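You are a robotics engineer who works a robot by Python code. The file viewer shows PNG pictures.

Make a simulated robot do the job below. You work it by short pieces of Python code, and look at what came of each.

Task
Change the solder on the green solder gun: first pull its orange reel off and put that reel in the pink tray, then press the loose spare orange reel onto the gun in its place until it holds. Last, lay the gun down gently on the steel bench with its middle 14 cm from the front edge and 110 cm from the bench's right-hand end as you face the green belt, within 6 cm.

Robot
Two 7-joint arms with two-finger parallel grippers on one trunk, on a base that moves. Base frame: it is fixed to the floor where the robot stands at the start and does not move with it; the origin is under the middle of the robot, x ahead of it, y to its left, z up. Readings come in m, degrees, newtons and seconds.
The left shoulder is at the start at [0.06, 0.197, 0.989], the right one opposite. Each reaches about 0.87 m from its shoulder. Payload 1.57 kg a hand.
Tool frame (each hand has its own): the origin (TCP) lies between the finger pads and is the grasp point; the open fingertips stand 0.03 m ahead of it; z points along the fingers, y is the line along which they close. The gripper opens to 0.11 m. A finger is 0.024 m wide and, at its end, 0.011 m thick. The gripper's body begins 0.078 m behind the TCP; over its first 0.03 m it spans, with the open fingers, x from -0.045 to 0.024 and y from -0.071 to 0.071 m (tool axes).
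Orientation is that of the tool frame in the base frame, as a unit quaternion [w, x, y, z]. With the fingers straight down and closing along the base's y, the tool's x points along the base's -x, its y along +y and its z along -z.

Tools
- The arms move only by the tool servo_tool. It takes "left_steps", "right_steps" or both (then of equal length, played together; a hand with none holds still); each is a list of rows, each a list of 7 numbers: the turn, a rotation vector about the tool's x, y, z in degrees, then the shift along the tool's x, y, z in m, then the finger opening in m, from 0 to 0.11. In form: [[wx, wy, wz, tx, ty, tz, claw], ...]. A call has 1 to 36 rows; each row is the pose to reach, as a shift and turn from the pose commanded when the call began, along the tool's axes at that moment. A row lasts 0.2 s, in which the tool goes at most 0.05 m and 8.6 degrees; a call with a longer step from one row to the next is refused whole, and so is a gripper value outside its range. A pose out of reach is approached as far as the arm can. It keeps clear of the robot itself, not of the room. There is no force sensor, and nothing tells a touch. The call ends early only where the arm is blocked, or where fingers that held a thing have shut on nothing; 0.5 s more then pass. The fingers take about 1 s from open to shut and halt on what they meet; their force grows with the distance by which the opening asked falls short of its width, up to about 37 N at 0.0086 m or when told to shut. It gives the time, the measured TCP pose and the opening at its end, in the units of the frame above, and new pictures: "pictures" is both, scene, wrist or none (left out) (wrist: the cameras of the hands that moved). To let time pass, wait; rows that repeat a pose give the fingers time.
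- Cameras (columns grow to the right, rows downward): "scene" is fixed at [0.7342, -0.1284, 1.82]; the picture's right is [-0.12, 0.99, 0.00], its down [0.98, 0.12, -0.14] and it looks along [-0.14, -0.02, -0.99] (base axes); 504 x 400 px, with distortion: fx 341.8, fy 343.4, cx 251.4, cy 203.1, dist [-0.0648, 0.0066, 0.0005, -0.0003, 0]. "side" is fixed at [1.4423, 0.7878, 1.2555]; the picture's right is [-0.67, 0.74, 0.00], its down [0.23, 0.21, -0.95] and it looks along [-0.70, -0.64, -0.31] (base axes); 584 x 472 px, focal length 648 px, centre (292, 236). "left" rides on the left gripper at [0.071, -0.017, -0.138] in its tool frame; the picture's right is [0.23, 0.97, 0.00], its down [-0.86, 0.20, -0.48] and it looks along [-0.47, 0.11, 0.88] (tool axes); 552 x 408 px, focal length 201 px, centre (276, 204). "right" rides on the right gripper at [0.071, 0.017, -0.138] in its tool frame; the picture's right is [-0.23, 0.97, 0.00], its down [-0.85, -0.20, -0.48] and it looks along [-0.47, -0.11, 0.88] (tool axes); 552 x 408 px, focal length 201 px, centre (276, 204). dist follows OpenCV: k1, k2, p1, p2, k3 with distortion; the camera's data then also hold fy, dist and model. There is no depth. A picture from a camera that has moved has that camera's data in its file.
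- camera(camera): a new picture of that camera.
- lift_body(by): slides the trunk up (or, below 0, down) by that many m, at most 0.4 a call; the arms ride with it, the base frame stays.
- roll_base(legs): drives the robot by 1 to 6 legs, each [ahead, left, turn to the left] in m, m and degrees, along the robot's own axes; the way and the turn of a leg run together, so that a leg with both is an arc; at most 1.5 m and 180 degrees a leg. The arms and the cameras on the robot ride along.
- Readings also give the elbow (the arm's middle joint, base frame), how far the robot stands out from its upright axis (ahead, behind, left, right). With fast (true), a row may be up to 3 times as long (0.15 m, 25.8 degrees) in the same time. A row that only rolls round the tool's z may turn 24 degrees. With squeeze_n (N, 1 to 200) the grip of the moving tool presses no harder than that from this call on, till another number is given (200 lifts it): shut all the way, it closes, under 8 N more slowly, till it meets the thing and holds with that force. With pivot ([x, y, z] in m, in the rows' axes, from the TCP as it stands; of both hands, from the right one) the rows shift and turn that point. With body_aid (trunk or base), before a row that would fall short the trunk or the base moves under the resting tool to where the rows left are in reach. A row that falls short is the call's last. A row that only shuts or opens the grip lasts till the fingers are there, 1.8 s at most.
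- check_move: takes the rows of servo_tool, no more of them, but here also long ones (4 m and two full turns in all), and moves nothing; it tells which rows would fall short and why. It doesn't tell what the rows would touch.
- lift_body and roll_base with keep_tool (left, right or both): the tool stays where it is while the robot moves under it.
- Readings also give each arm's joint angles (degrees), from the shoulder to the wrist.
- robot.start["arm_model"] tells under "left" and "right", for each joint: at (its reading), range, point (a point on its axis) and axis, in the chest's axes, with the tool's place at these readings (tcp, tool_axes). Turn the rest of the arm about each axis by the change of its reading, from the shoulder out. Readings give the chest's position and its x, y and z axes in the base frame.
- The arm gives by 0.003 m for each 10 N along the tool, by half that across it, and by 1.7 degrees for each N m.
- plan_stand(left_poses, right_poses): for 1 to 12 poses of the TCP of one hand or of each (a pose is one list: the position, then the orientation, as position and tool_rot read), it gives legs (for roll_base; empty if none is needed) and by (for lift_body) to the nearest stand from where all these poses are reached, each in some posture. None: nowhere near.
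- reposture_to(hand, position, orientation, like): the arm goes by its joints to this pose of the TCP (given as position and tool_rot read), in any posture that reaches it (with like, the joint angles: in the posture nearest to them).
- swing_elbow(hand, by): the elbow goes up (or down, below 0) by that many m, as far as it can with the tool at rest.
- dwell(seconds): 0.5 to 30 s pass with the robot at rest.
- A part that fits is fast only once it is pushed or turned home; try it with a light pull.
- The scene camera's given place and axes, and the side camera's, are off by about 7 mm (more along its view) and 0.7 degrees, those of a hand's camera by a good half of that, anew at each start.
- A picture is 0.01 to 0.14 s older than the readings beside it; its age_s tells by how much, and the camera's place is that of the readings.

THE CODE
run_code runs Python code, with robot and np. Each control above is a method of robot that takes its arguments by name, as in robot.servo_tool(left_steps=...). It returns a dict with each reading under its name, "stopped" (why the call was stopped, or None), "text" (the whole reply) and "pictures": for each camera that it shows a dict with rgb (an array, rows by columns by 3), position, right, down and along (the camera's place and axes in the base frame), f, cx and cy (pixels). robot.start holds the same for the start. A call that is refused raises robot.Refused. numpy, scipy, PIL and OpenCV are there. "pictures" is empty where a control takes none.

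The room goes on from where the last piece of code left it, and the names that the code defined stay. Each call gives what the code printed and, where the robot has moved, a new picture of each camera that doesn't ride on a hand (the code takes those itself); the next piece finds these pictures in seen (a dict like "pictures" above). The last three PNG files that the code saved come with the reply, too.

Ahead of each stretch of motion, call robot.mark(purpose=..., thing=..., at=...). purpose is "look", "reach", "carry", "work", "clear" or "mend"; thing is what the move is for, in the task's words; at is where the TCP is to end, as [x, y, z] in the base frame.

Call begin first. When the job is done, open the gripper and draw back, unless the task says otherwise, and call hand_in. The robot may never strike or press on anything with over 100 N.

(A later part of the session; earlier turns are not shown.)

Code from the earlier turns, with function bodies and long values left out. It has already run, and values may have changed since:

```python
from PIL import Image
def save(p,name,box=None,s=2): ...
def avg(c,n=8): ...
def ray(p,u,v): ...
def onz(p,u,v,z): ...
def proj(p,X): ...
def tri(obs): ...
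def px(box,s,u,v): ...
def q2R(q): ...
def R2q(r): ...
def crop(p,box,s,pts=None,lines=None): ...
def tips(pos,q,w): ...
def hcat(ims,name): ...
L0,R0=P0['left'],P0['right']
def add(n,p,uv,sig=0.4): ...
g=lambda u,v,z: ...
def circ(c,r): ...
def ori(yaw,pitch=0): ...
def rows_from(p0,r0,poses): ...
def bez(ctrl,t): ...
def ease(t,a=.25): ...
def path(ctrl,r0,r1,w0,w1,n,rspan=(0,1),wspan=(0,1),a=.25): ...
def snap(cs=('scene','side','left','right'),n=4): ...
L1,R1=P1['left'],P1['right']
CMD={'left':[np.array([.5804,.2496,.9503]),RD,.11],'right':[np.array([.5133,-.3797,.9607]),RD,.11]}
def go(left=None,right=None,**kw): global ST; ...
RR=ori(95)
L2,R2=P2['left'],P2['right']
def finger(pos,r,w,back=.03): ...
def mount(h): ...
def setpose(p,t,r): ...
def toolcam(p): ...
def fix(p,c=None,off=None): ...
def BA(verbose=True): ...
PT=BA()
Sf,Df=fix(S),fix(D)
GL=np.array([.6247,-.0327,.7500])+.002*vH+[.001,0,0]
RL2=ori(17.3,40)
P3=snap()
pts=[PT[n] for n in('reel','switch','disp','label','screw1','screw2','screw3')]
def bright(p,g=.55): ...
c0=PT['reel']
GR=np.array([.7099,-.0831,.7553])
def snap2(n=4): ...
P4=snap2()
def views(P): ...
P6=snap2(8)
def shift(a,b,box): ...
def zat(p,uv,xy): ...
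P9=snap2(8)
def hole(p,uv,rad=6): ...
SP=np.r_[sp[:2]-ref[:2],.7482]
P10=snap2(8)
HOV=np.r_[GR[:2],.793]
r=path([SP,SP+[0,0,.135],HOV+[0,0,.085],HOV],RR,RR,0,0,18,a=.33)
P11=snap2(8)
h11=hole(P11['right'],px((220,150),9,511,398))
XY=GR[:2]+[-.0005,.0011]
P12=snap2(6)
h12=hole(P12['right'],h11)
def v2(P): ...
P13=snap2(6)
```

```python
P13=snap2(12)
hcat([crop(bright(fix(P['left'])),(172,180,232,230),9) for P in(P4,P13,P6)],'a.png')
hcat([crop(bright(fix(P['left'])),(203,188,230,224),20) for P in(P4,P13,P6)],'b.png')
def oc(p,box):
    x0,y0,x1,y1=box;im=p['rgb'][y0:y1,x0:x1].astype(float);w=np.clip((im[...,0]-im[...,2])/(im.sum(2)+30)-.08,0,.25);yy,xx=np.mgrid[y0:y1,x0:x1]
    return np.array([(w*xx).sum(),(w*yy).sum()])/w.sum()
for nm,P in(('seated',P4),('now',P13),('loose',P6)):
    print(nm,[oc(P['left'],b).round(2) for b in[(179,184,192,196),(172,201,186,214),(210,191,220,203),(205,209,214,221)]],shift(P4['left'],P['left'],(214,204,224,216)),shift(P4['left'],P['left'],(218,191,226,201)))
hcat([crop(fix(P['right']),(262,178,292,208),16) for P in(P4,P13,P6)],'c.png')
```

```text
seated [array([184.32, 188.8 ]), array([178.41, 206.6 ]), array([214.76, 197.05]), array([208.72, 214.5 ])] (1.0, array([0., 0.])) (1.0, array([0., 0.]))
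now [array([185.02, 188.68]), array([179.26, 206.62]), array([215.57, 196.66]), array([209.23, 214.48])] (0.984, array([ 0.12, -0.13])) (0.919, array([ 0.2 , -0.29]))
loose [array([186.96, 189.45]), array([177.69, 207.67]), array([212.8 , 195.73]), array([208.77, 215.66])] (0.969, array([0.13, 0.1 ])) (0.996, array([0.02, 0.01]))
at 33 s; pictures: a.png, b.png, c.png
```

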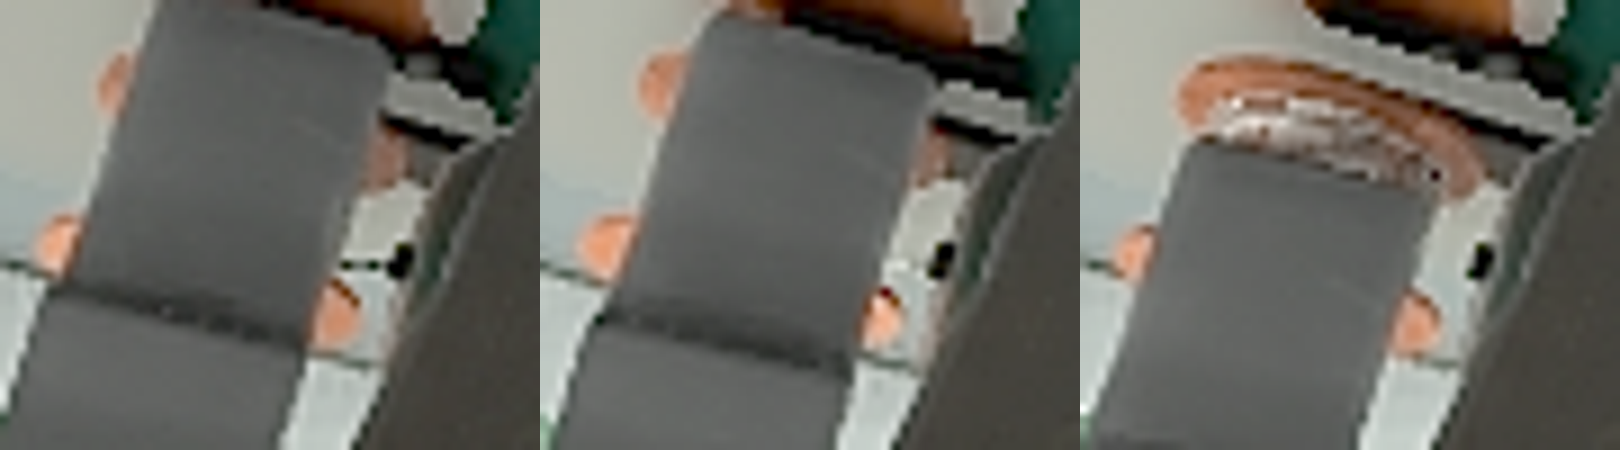

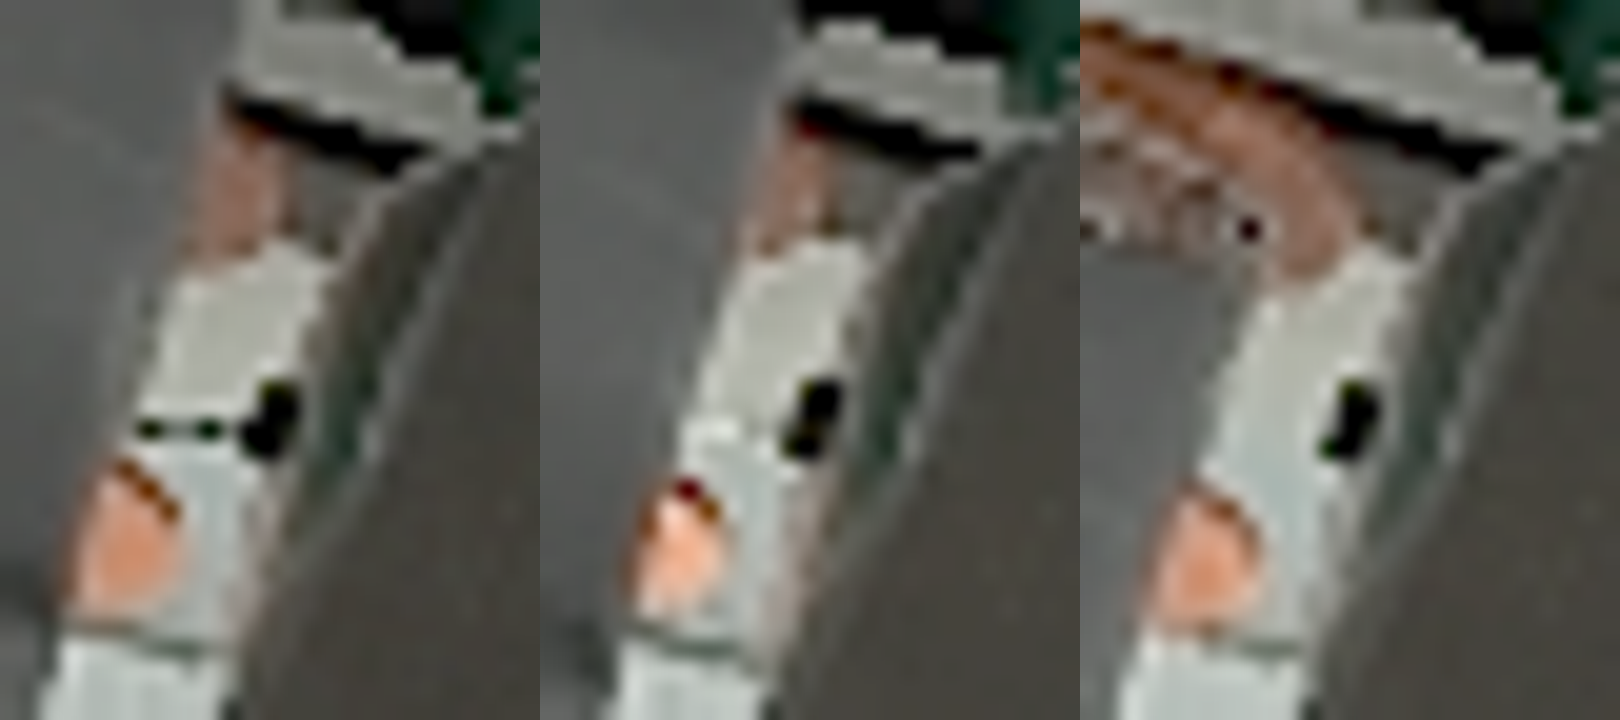

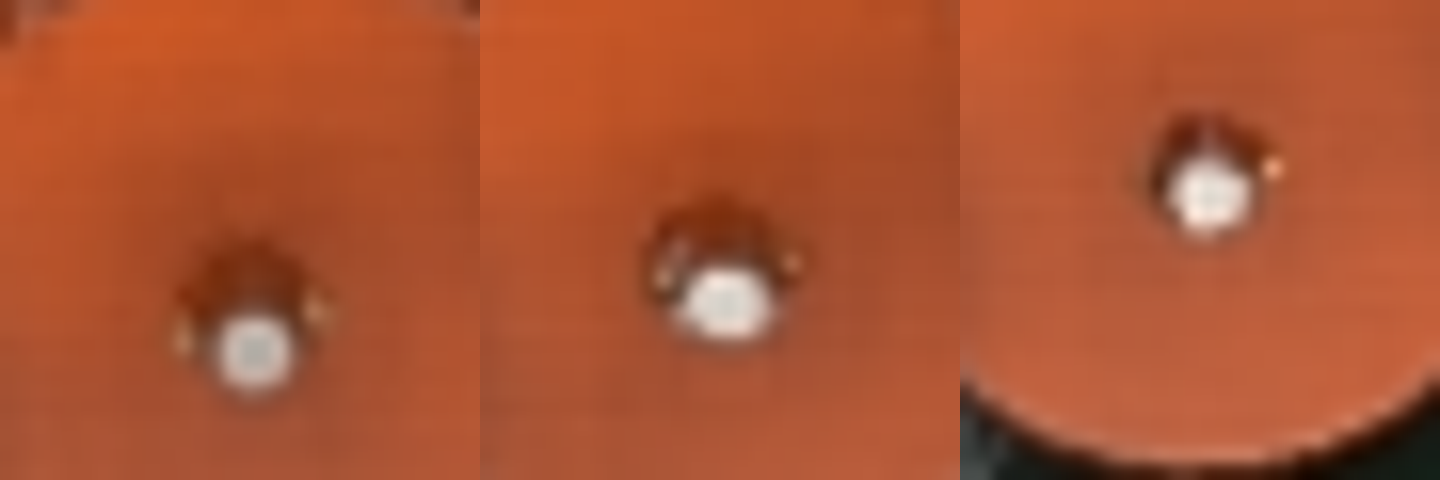

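```python
robot.mark(purpose='work',thing='spare orange reel (light pull to check)',at=list(np.r_[XY,.760]))
go(right=[(np.r_[XY,z],RR,0) for z in(.756,.7585,.760)])
P14=snap2(12)
for nm,P in(('seated',P4),('pressed',P13),('pulled',P14)):
    print(nm,[oc(P['left'],b).round(2) for b in[(179,184,192,197),(172,201,186,215),(210,191,220,204),(205,209,214,222)]],shift(P4['left'],P['left'],(218,191,226,201)),shift(P12['left'],P['left'],(120,185,165,235)),shift(P12['side'],P['side'],(178,232,232,260)),shift(P12['side'],P['side'],(226,302,246,316)))
print(proj(Df,np.r_[XY,.76+.09])-proj(Df,np.r_[XY,.777+.09]))
hcat([crop(bright(fix(P['left'])),(172,180,232,230),9) for P in(P4,P13,P14)],'a.png')
hcat([crop(bright(fix(P['left'])),(203,188,230,224),20) for P in(P4,P13,P14)],'b.png')
hcat([crop(fix(P['right']),(262,178,292,208),16) for P in(P4,P13,P14)],'c.png')
```

```text
t 33.7 stopped None chest [0.1637, -0.1, 0.9891]
left cmd [ 0.6252 -0.0308  0.75  ] err mm [-0.2  1.   1.6] deg [-0.06  0.15 -0.06] w 0.0382 [-10.0, 35.7, 26.7, 133.5, -111.2, 46.0, 151.4]
right cmd [ 0.7094 -0.082   0.76  ] err mm [-1.5 -0.7 -1.1] deg [-0.14 -0.49 -0.13] w 0.0341 [-12.8, 51.3, 18.2, 77.1, -18.1, 54.0, -59.8]
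seated [array([184.32, 188.8 ]), array([178.41, 206.6 ]), array([214.76, 197.05]), array([208.72, 214.5 ])] (1.0, array([0., 0.])) (0.983, array([-0.7 ,  0.04])) (0.949, array([ 0.35, 11.67])) (0.973, array([-0.02, -0.01]))
pressed [array([185.02, 188.68]), array([179.26, 206.62]), array([215.57, 196.66]), array([209.23, 214.48])] (0.919, array([ 0.2 , -0.29])) (0.942, array([-0.88,  0.71])) (0.971, array([0.68, 9.98])) (0.855, array([-0.17,  0.09]))
pulled [array([185.04, 188.57]), array([179.18, 206.57]), array([215.47, 196.93]), array([209.17, 214.48])] (0.92, array([-0.13, -0.42])) (0.98, array([ 0.67, -0.14])) (0.956, array([1.  , 9.75])) (0.952, array([-0.03, -0.  ]))
[0.4158 8.7619]
at 34 s; pictures: scene, side, a.png, b.png, c.png
```

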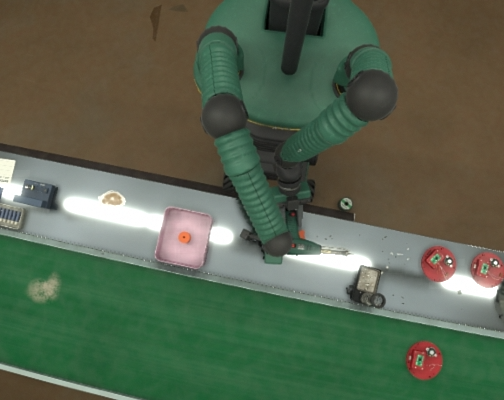

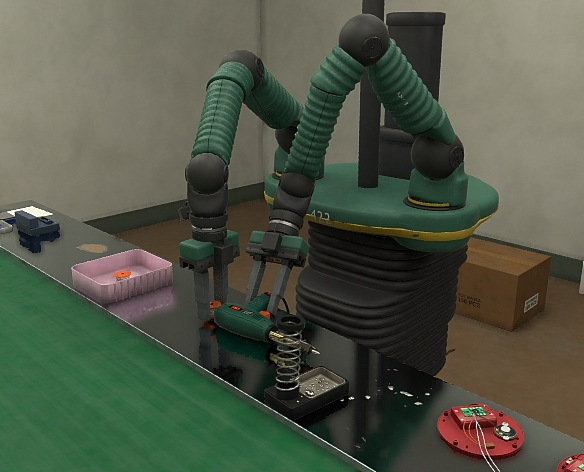

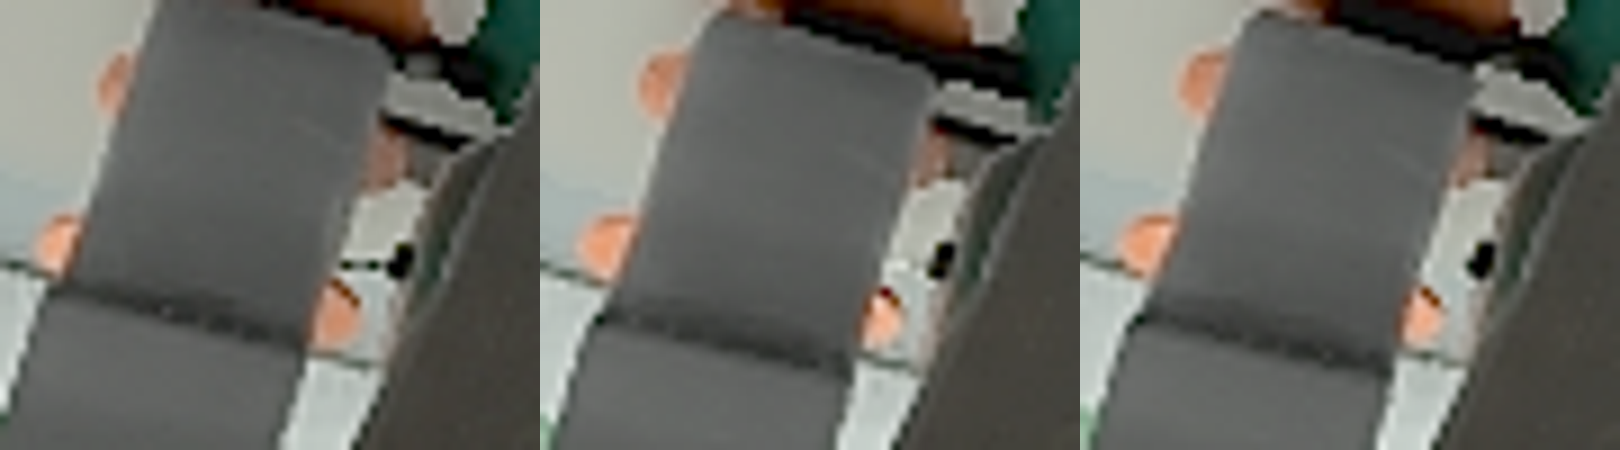

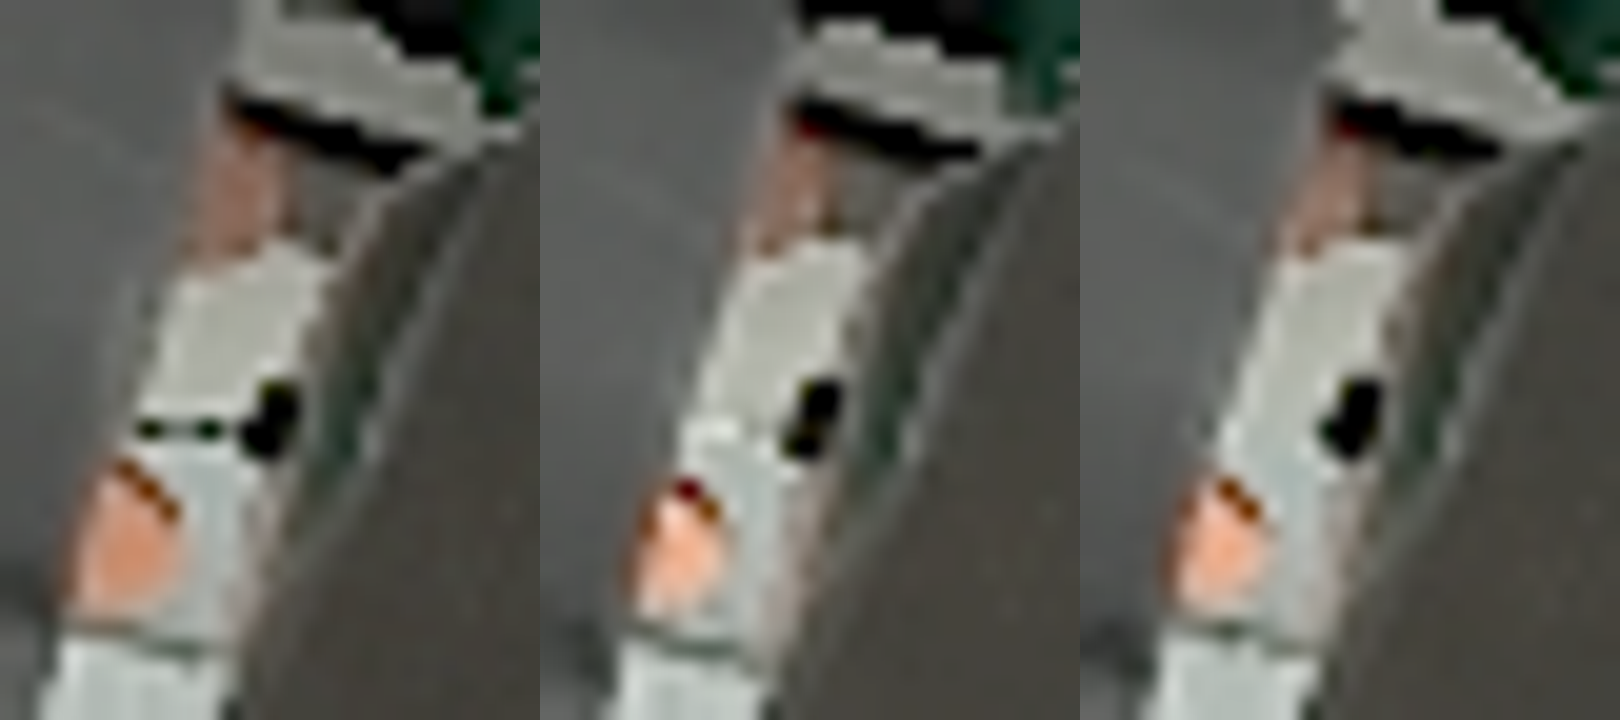

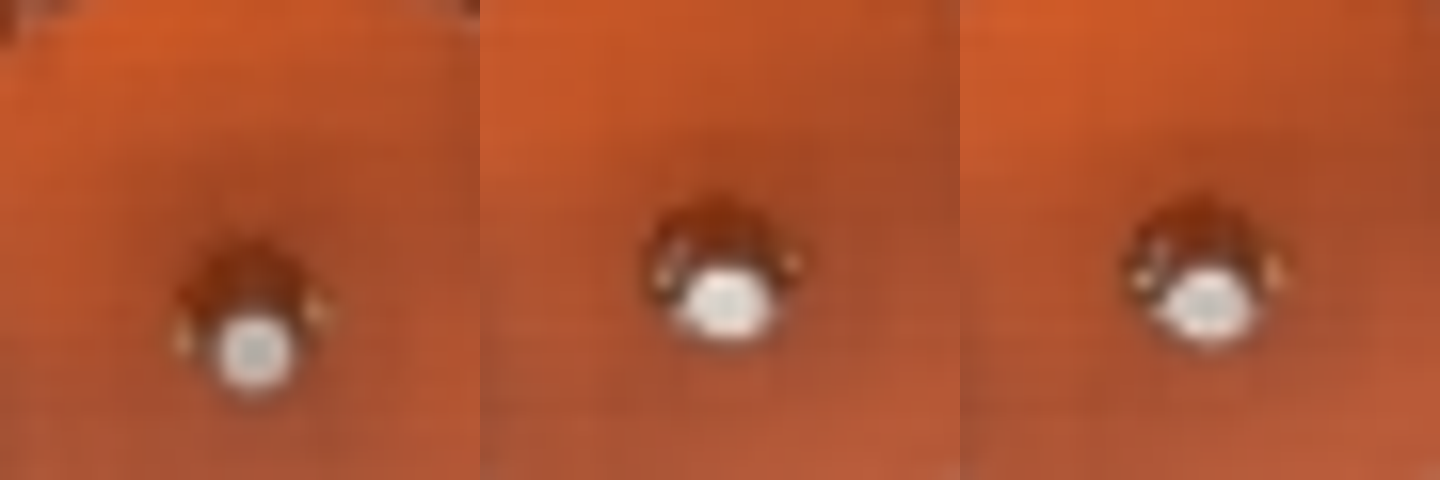

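```python
PARK=np.array([.60,-.40,.93])
robot.mark(purpose='clear',thing='spare orange reel on the gun',at=list(PARK))
s0=np.r_[XY,.758]
r=[(s0,RR,0),(s0,RR,.04),(s0,RR,.052)]+path([s0,s0+[0,0,.09],s0+[0,-.02,.16],PARK],RR,ori(60),.052,.075,14,rspan=(.15,1),a=.3)
go(right=r)
P15=snap2(12)
hcat([crop(bright(fix(P['left'])),(170,178,230,228),12) for P in(P3,P15)],'a.png')
hcat([crop(fix(P['side']),(192,292,236,336),16) for P in(P3,P15)],'b.png')
print('reel',shift(P3['left'],P15['left'],(174,203,214,222)),'gun',shift(P3['left'],P15['left'],(218,191,226,201)),shift(P3['left'],P15['left'],(245,225,300,250)))
for zb in(.716,.7185):
    print(zb,onz(Df,*px((0,190),7,218,68),zb),onz(Df,*px((0,190),7,0,113),zb),onz(fix(R0),*px((0,240),8,0,568),zb),onz(fix(R0),*px((0,240),8,110,658),zb))
    print([onz(fix(P9['right']),*px((0,0),2,*a),zb) for a in[(862,0),(768,440)]],[onz(fix(R2),*px((0,0),2,*a),zb) for a in[(814,0),(757,330)]])
hcat([crop(Df,(0,185,60,235),12),crop(fix(R1),(0,260,60,330),10)],'c.png')
```

```text
t 38.4 stopped None chest [0.1621, -0.1001, 0.988]
left cmd [ 0.6252 -0.0308  0.75  ] err mm [-0.3 -0.9  1.4] deg [ 0.07  0.02 -0.01] w 0.0382 [-10.2, 36.0, 26.6, 133.4, -111.3, 46.4, 151.6]
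right cmd [ 0.6  -0.4   0.93] err mm [-0.4 -0.6  0.3] deg [0.1  0.06 0.  ] w 0.0738 [22.6, 12.1, 8.4, 105.3, -1.9, 62.7, -73.5]
reel (0.894, array([ 0.23, -0.33])) gun (0.9, array([-0.29, -0.54])) (0.937, array([ 0.06, -0.67]))
0.716 [ 0.507  -1.1915  0.716 ] [ 0.6083 -1.1913  0.716 ] [ 0.657  -1.2024  0.716 ] [ 0.7135 -1.2088  0.716 ]
[array([ 0.5422, -0.6871,  0.716 ]), array([ 0.5544, -0.4851,  0.716 ])] [array([ 0.577 , -0.2122,  0.716 ]), array([ 0.5863, -0.0622,  0.716 ])]
0.7185 [ 0.5113 -1.1824  0.7185] [ 0.6122 -1.1821  0.7185] [ 0.6546 -1.1962  0.7185] [ 0.7106 -1.2025  0.7185]
[array([ 0.5437, -0.6866,  0.7185]), array([ 0.5558, -0.487 ,  0.7185])] [array([ 0.5782, -0.2116,  0.7185]), array([ 0.5874, -0.0631,  0.7185])]
at 38 s; pictures: scene, side, a.png, b.png, c.png
```

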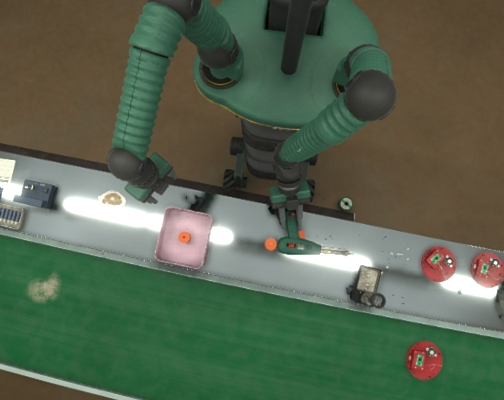

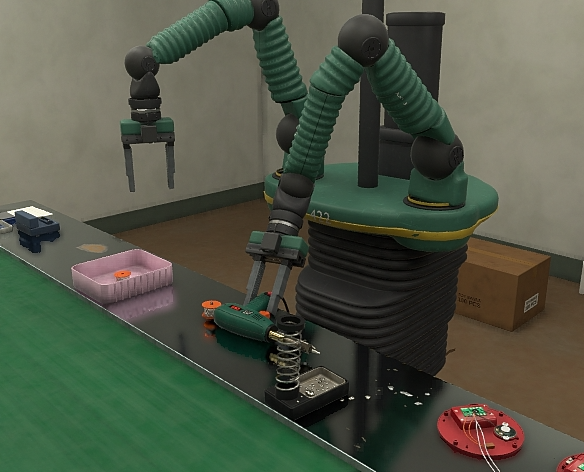

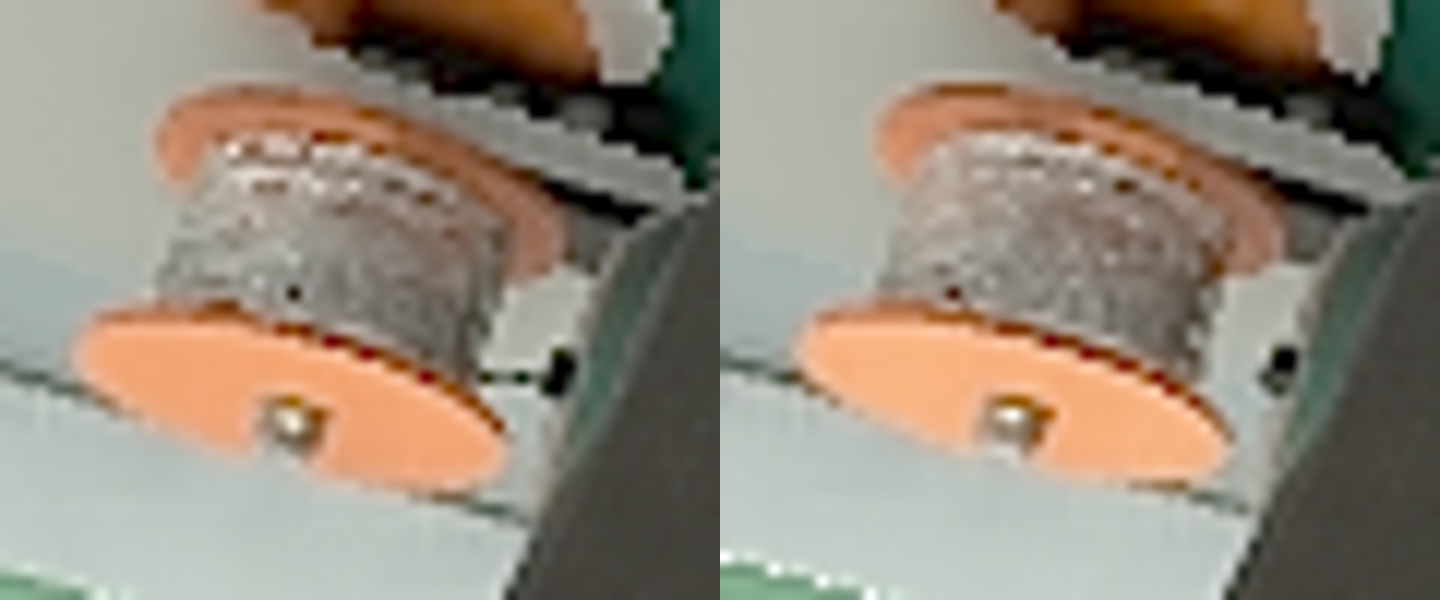

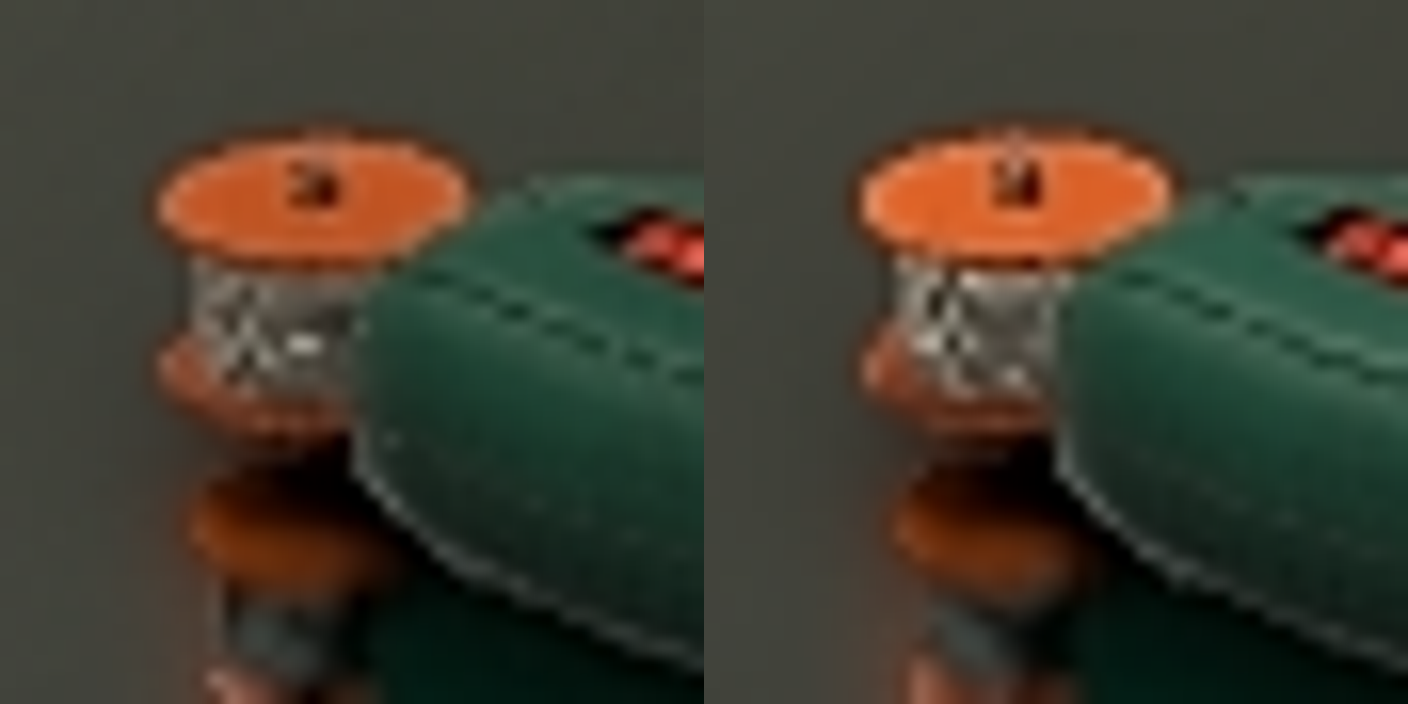

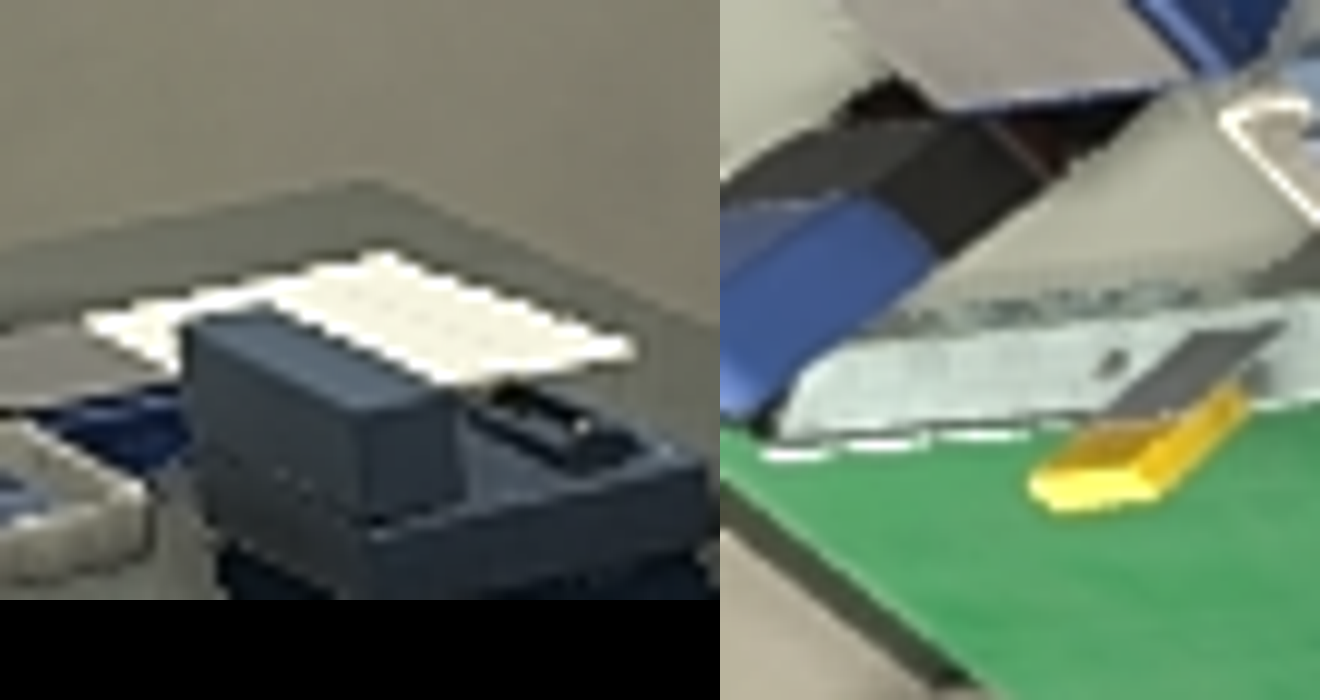

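```python
for nm,P in(('P3',P3),('P4',P4),('P6',P6),('P12',P12),('P13',P13),('P14',P14),('P15',P15)):
    print(nm);print(P['left']['rgb'][205:213,208:220,1])
ims=[]
for P in(P3,P6,P12,P13,P14,P15):
    ims.append(Image.fromarray(bright(P['left'],.7)['rgb'][198:222,204:222]).resize((18*14,24*14),Image.NEAREST))
hcat(ims,'a.png')
save(P15['right'],'b.png',s=2)
```

```text
P3
[[ 26  51  32 151 132 130 134 133 135 135  76  49]
 [ 23  54  82 143 134 134 134 143 161 120  92  41]
 [ 24  57 137 140 136 134 139 147   8  26  68  37]
 [ 24  28 145 147 152 159 165 112   0   0  65  49]
 [ 26  48   6  52  54   4  54  20   0  13  72  44]
 [ 32  70 173 154 156 164 151   8   0  37  60  47]
 [ 48  17 114 146 137 136 145 134  63  74  48  47]
 [146  94  19 108 142 135 140 134 101  70  39  50]]
P4
[[ 56  54  56 146 129 128 130 128 134 130  47  37]
 [ 53  55  84 141 132 130 130 140 160 104  60  30]
 [ 52  50 120 137 132 129 136 138   9  10  48  24]
 [ 49  65 148 148 148 153 163  97   0   0  45  24]
 [ 56  63   4  51  54   3  57   0   0   8  50  22]
 [ 53 112 166 152 145 154 148  10   0  24  37  23]
 [ 43  17 105 141 132 134 140 146  53  62  25  19]
 [109  62  11 108 135 130 135 126  79  54  22  24]]
P6
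[[ 45  50  56 146 140 137 137 137 141 135  71  47]
 [ 48  48 112 144 140 137 140 146 165 124  89  38]
 [ 48  74 115 144 140 138 144 153   9  25  66  32]
 [ 50  71 137 146 139 139 151 109   0   0  63  31]
 [ 50  74 154 145 141 141 163  66   0  11  67  27]
 [ 51 101 149 140 141 143 138   7   0  36  51  28]
 [ 50 155 147 140 140 142 153 155  64  72  34  26]
 [ 39  72 141 149 139 140 147 141  99  64  28  30]]
P12
[[ 53 146 154 143 140 140 140 140 143 141  89  58]
 [ 24  34 145 148 142 141 141 151 170 131 119  53]
 [ 35  22  84 157 141 140 145 155   9  33  64  45]
 [ 42  35  28 162 142 140 152 115   0   0  78  36]
 [ 42  38  96 158 142 141 157  66   0  15  83  31]
 [ 46  44 110 163 145 135 165  53   0  38  59  30]
 [ 47  45   9  95 152 133 138 145  56  74  37  30]
 [ 46  76 128   2 120 147 150 132 100  58  22  26]]
P13
[[ 45  52  54  96 152 140 139 140 144 143  58  42]
 [ 47  56  53 144 145 138 139 150 146  96  76  34]
 [ 46  61  70 160 140 140 145 152   8   0  43  29]
 [ 46  54  95 146 138 126 144  95   0   0  52  27]
 [ 45  48 164 188 200 109 116  30   2  16  54  23]
 [ 46  49 160 136 137 145 171  10   0  29  39  25]
 [ 42  60 145 155 139 137 147 163  68  60  29  23]
 [ 37  43   0 103 145 139 147  98  84  57  25  28]]
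P14
[[ 46  52  54  96 151 138 139 139 148 145  55  40]
 [ 48  56  53 143 145 138 140 153 108  88  73  32]
 [ 47  59  71 159 140 140 147 156   6   0  42  28]
 [ 46  53 106 158 140 143 140  80   0   0  52  27]
 [ 54  45 175 143 139 146 116   2   0   2  55  24]
 [ 47  81 162 140 143 144 166  44   0  28  40  25]
 [ 42  62 132 151 141 138 144 162  73  86  28  24]
 [ 40  91  11 115 145 139 145 100  86  57  28  29]]
P15
[[ 30  77  53 125 139 134 134 136 142 142  75  48]
 [ 26  98  96 147 140 138 140 149 103  93  94  43]
 [ 33  23  97 147 138 137 143 155   5   0  54  37]
 [ 77  40  86 150 139 141 140  84   0   0  67  50]
 [ 55  56 107 149 141 144 114  18  36  34  71  46]
 [ 29  93 149 141 136 136 158  75  15  51  59  50]
 [113   9  61 138 139 137 141 149  97  94  50  54]
 [150 147  44  69 145 139 140 114  99  71  44  57]]
at 38 s; pictures: a.png, b.png
```

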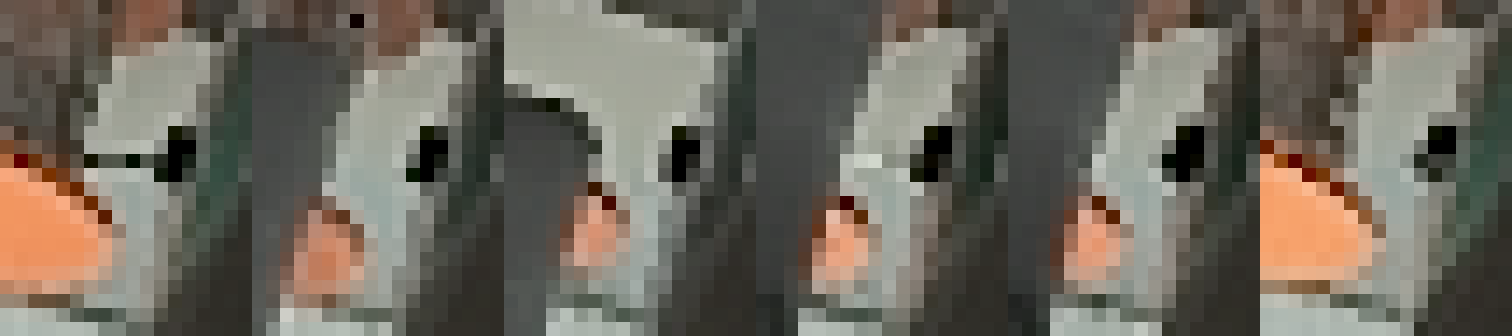

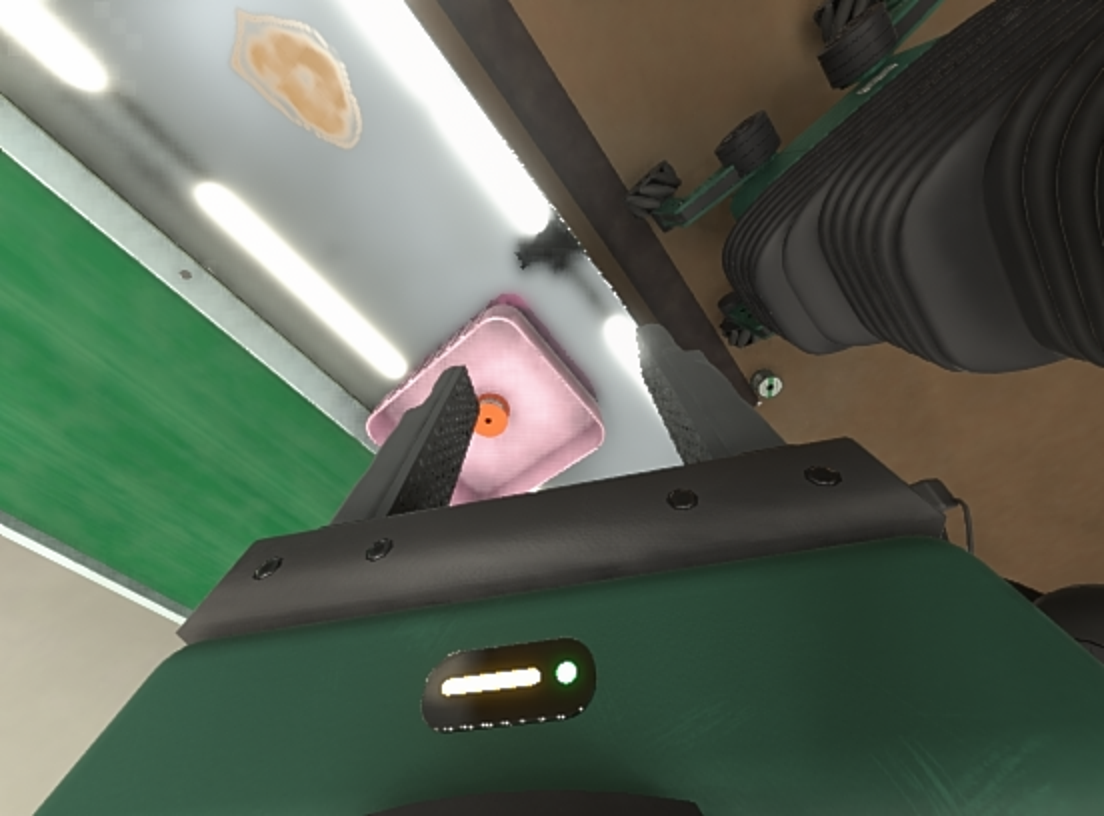

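```python
k=[.069,.5917];eL=np.array([k[0],1,0]);eL/=np.linalg.norm(eL);eD=np.array([eL[1],-eL[0],0])
corner=np.array([np.polyval(k,-1.187),-1.187,.718]);goal=corner+1.10*eL+.14*eD
sh=np.r_[goal[:2]-[.683,.02],0];END=GL+sh;print(goal,sh,END)
l=path([GL,GL+[0,0,.05],END+[0,0,.05],END+[0,0,.008]],RL2,RL2,0,0,13,a=.35)
robot.mark(purpose='carry',thing='green solder gun to its spot on the bench',at=list(END))
go(left=l)
P16=snap2(8)
print(P16['left']['rgb'][200:213,208:220,1])
hcat([crop(bright(fix(P['left'])),(170,174,230,228),12) for P in(P3,P16)],'a.png')
save(P16['left'],'b.png',s=2)
crop(fix(P16['side']),(130,230,300,370),7).save('c.png')
```

```text
[ 0.7252 -0.0992  0.718 ] [ 0.0422 -0.1192  0.    ] [ 0.6673 -0.15    0.75  ]
t 41.4 stopped None chest [0.1623, -0.1006, 0.9884]
left cmd [ 0.6673 -0.15    0.758 ] err mm [-1. -1.  2.] deg [-0.05  0.37 -0.16] w 0.0382 [-20.7, 45.8, 30.1, 109.1, -91.9, 52.4, 133.1]
right cmd [ 0.6  -0.4   0.93] err mm [-0.4 -0.7  0.2] deg [0.1  0.06 0.  ] w 0.0738 [22.6, 12.0, 8.4, 105.4, -1.9, 62.6, -73.5]
[[ 43  71  24  38  46  49  34 116 150 151 132  84]
 [ 43  27  23  38 155 165 143 143 129 122 135  99]
 [ 51  28  58  70 186 147 138 134 126 126 122  73]
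 [ 55  29  50  88 168 133 127 125 124 134  93  74]
 [ 46  30  42 138 129 126 124 125 131 137  72  62]
 [ 34  36  35 125 132 115 112 125 135 140  78  48]
 [ 36  33  24  57  99 126 124 130  96 101  99  43]
 [ 42  33  90 117  74  25  55  82   6   0  58  41]
 [ 36  30 108 140 157 105 100  60   0   0  74  53]
 [ 69  58 132 170 149 160 133  16   0  14  80  49]
 [ 21  83 180 166 141 147 168  79   0  40  67  53]
 [115   5  78 170 144 140 150 163 114 108  53  55]
 [150 150  40  80 164 152 150 124 108  77  50  62]]
at 41 s; pictures: scene, side, a.png, b.png, c.png
```

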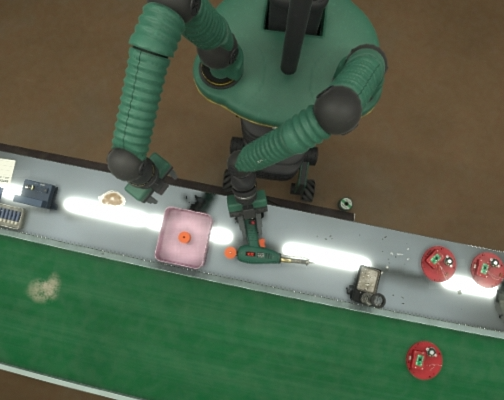

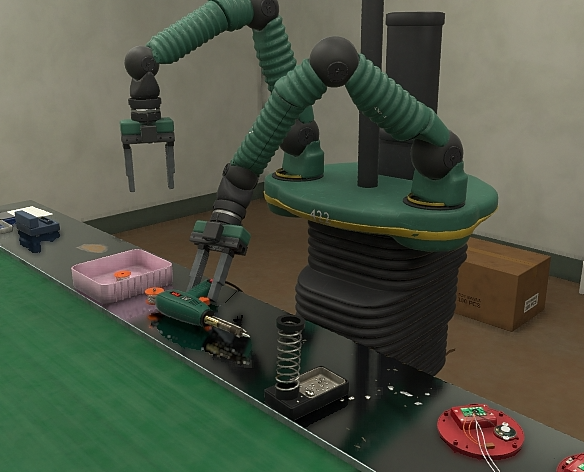

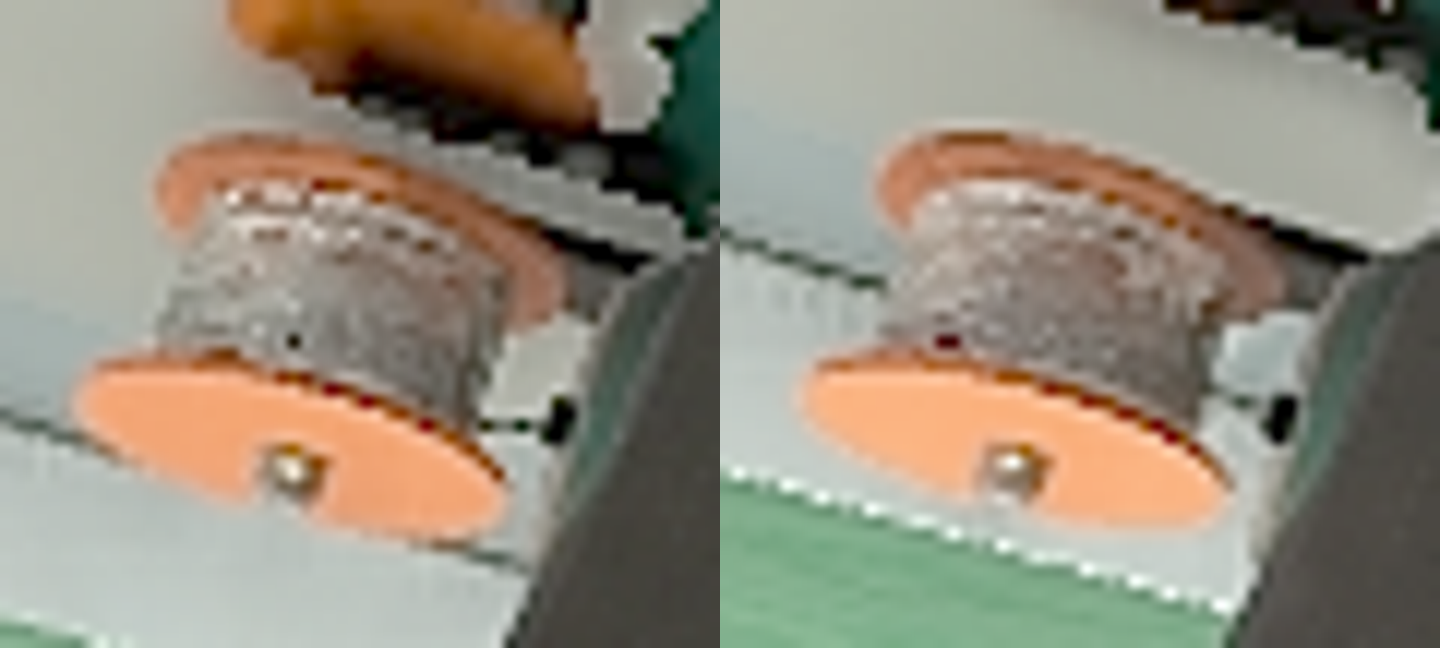

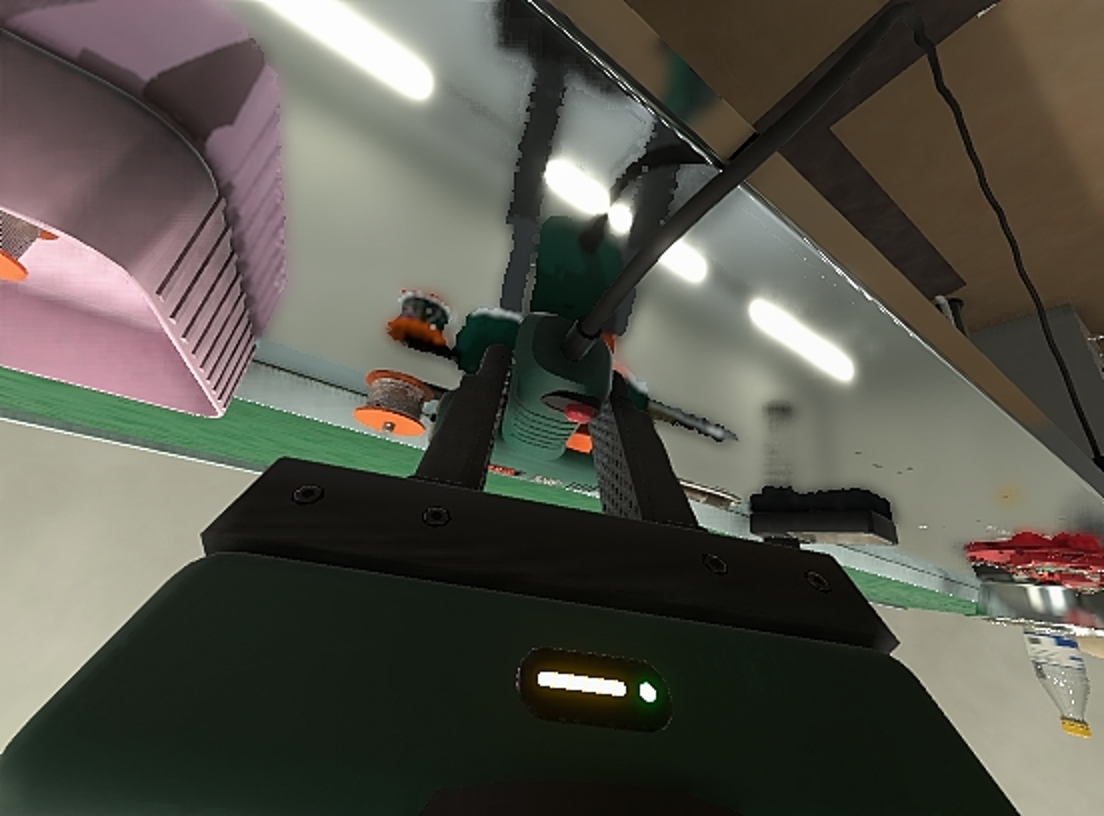

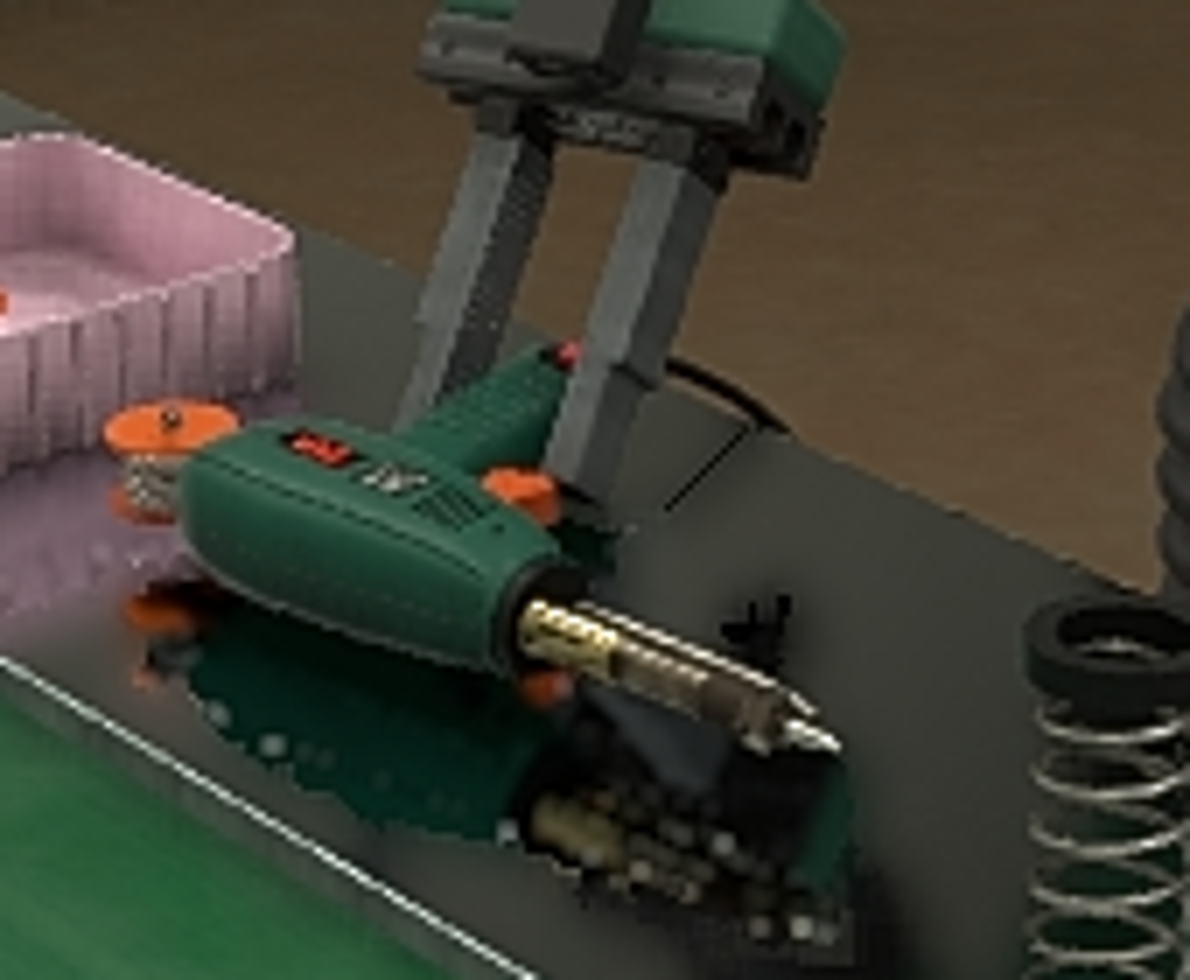

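```python
robot.mark(purpose='carry',thing='green solder gun (lay down)',at=list(END))
go(left=[(END+[0,0,z],RL2,0) for z in(.005,.0025,.0005,-.001)])
P17=snap2(8)
print(P17['left']['rgb'][203:213,208:220,1])
for P in (P13,P14,P15,P16,P17): print(shift(P3['left'],P['left'],(189,208,200,218)),shift(P3['left'],P['left'],(250,195,290,228)))
hcat([crop(bright(fix(P['left'])),(170,174,230,228),12) for P in(P3,P17)],'a.png')
hcat([Image.fromarray(bright(P['left'],.7)['rgb'][198:222,204:222]).resize((18*14,24*14),Image.NEAREST) for P in(P3,P6,P13,P15,P16,P17)],'b.png')
```

```text
t 42.6 stopped None chest [0.1621, -0.1006, 0.9885]
left cmd [ 0.6673 -0.15    0.749 ] err mm [-1.7 -2.1  3. ] deg [ 0.29 -0.42 -0.09] w 0.0382 [-21.6, 47.1, 29.2, 109.0, -93.8, 52.9, 135.3]
right cmd [ 0.6  -0.4   0.93] err mm [-0.6 -0.7  0.2] deg [0.1  0.06 0.  ] w 0.0738 [22.6, 12.1, 8.4, 105.4, -1.9, 62.6, -73.5]
[[ 54  28  68  81 136 125 126 128 127 132  92  73]
 [ 46  27  58 133 133 129 128 132 131 139  70  60]
 [ 33  59  47 122 138 136 131 133 138 138  79  49]
 [ 34  68  87 144 143 142 134 144 100  96 101  45]
 [ 49  36  84 147 145 143 135 150   8   0  60  43]
 [ 44  43  83 124 117 131 144  99   0   0  75  54]
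 [ 82  49  55 178 192 182 104  27   0   0  82  48]
 [ 27  69 107  54  36  68 119  57   1  42  67  52]
 [115   5  51 136 125  88  50  71 129 110  53  57]
 [151 151  44  89 158 136 132  98 118  78  48  59]]
None (0.923, array([-0.06,  0.17]))
None (0.875, array([-0.04,  0.28]))
(0.783, array([-0.04, -0.15])) (0.864, array([-0.08,  0.32]))
(0.787, array([-0.17, -0.21])) (0.862, array([-0.12,  0.31]))
(0.816, array([-0.12, -0.24])) (0.862, array([-0.15,  0.34]))
at 43 s; pictures: scene, side, a.png, b.png
```

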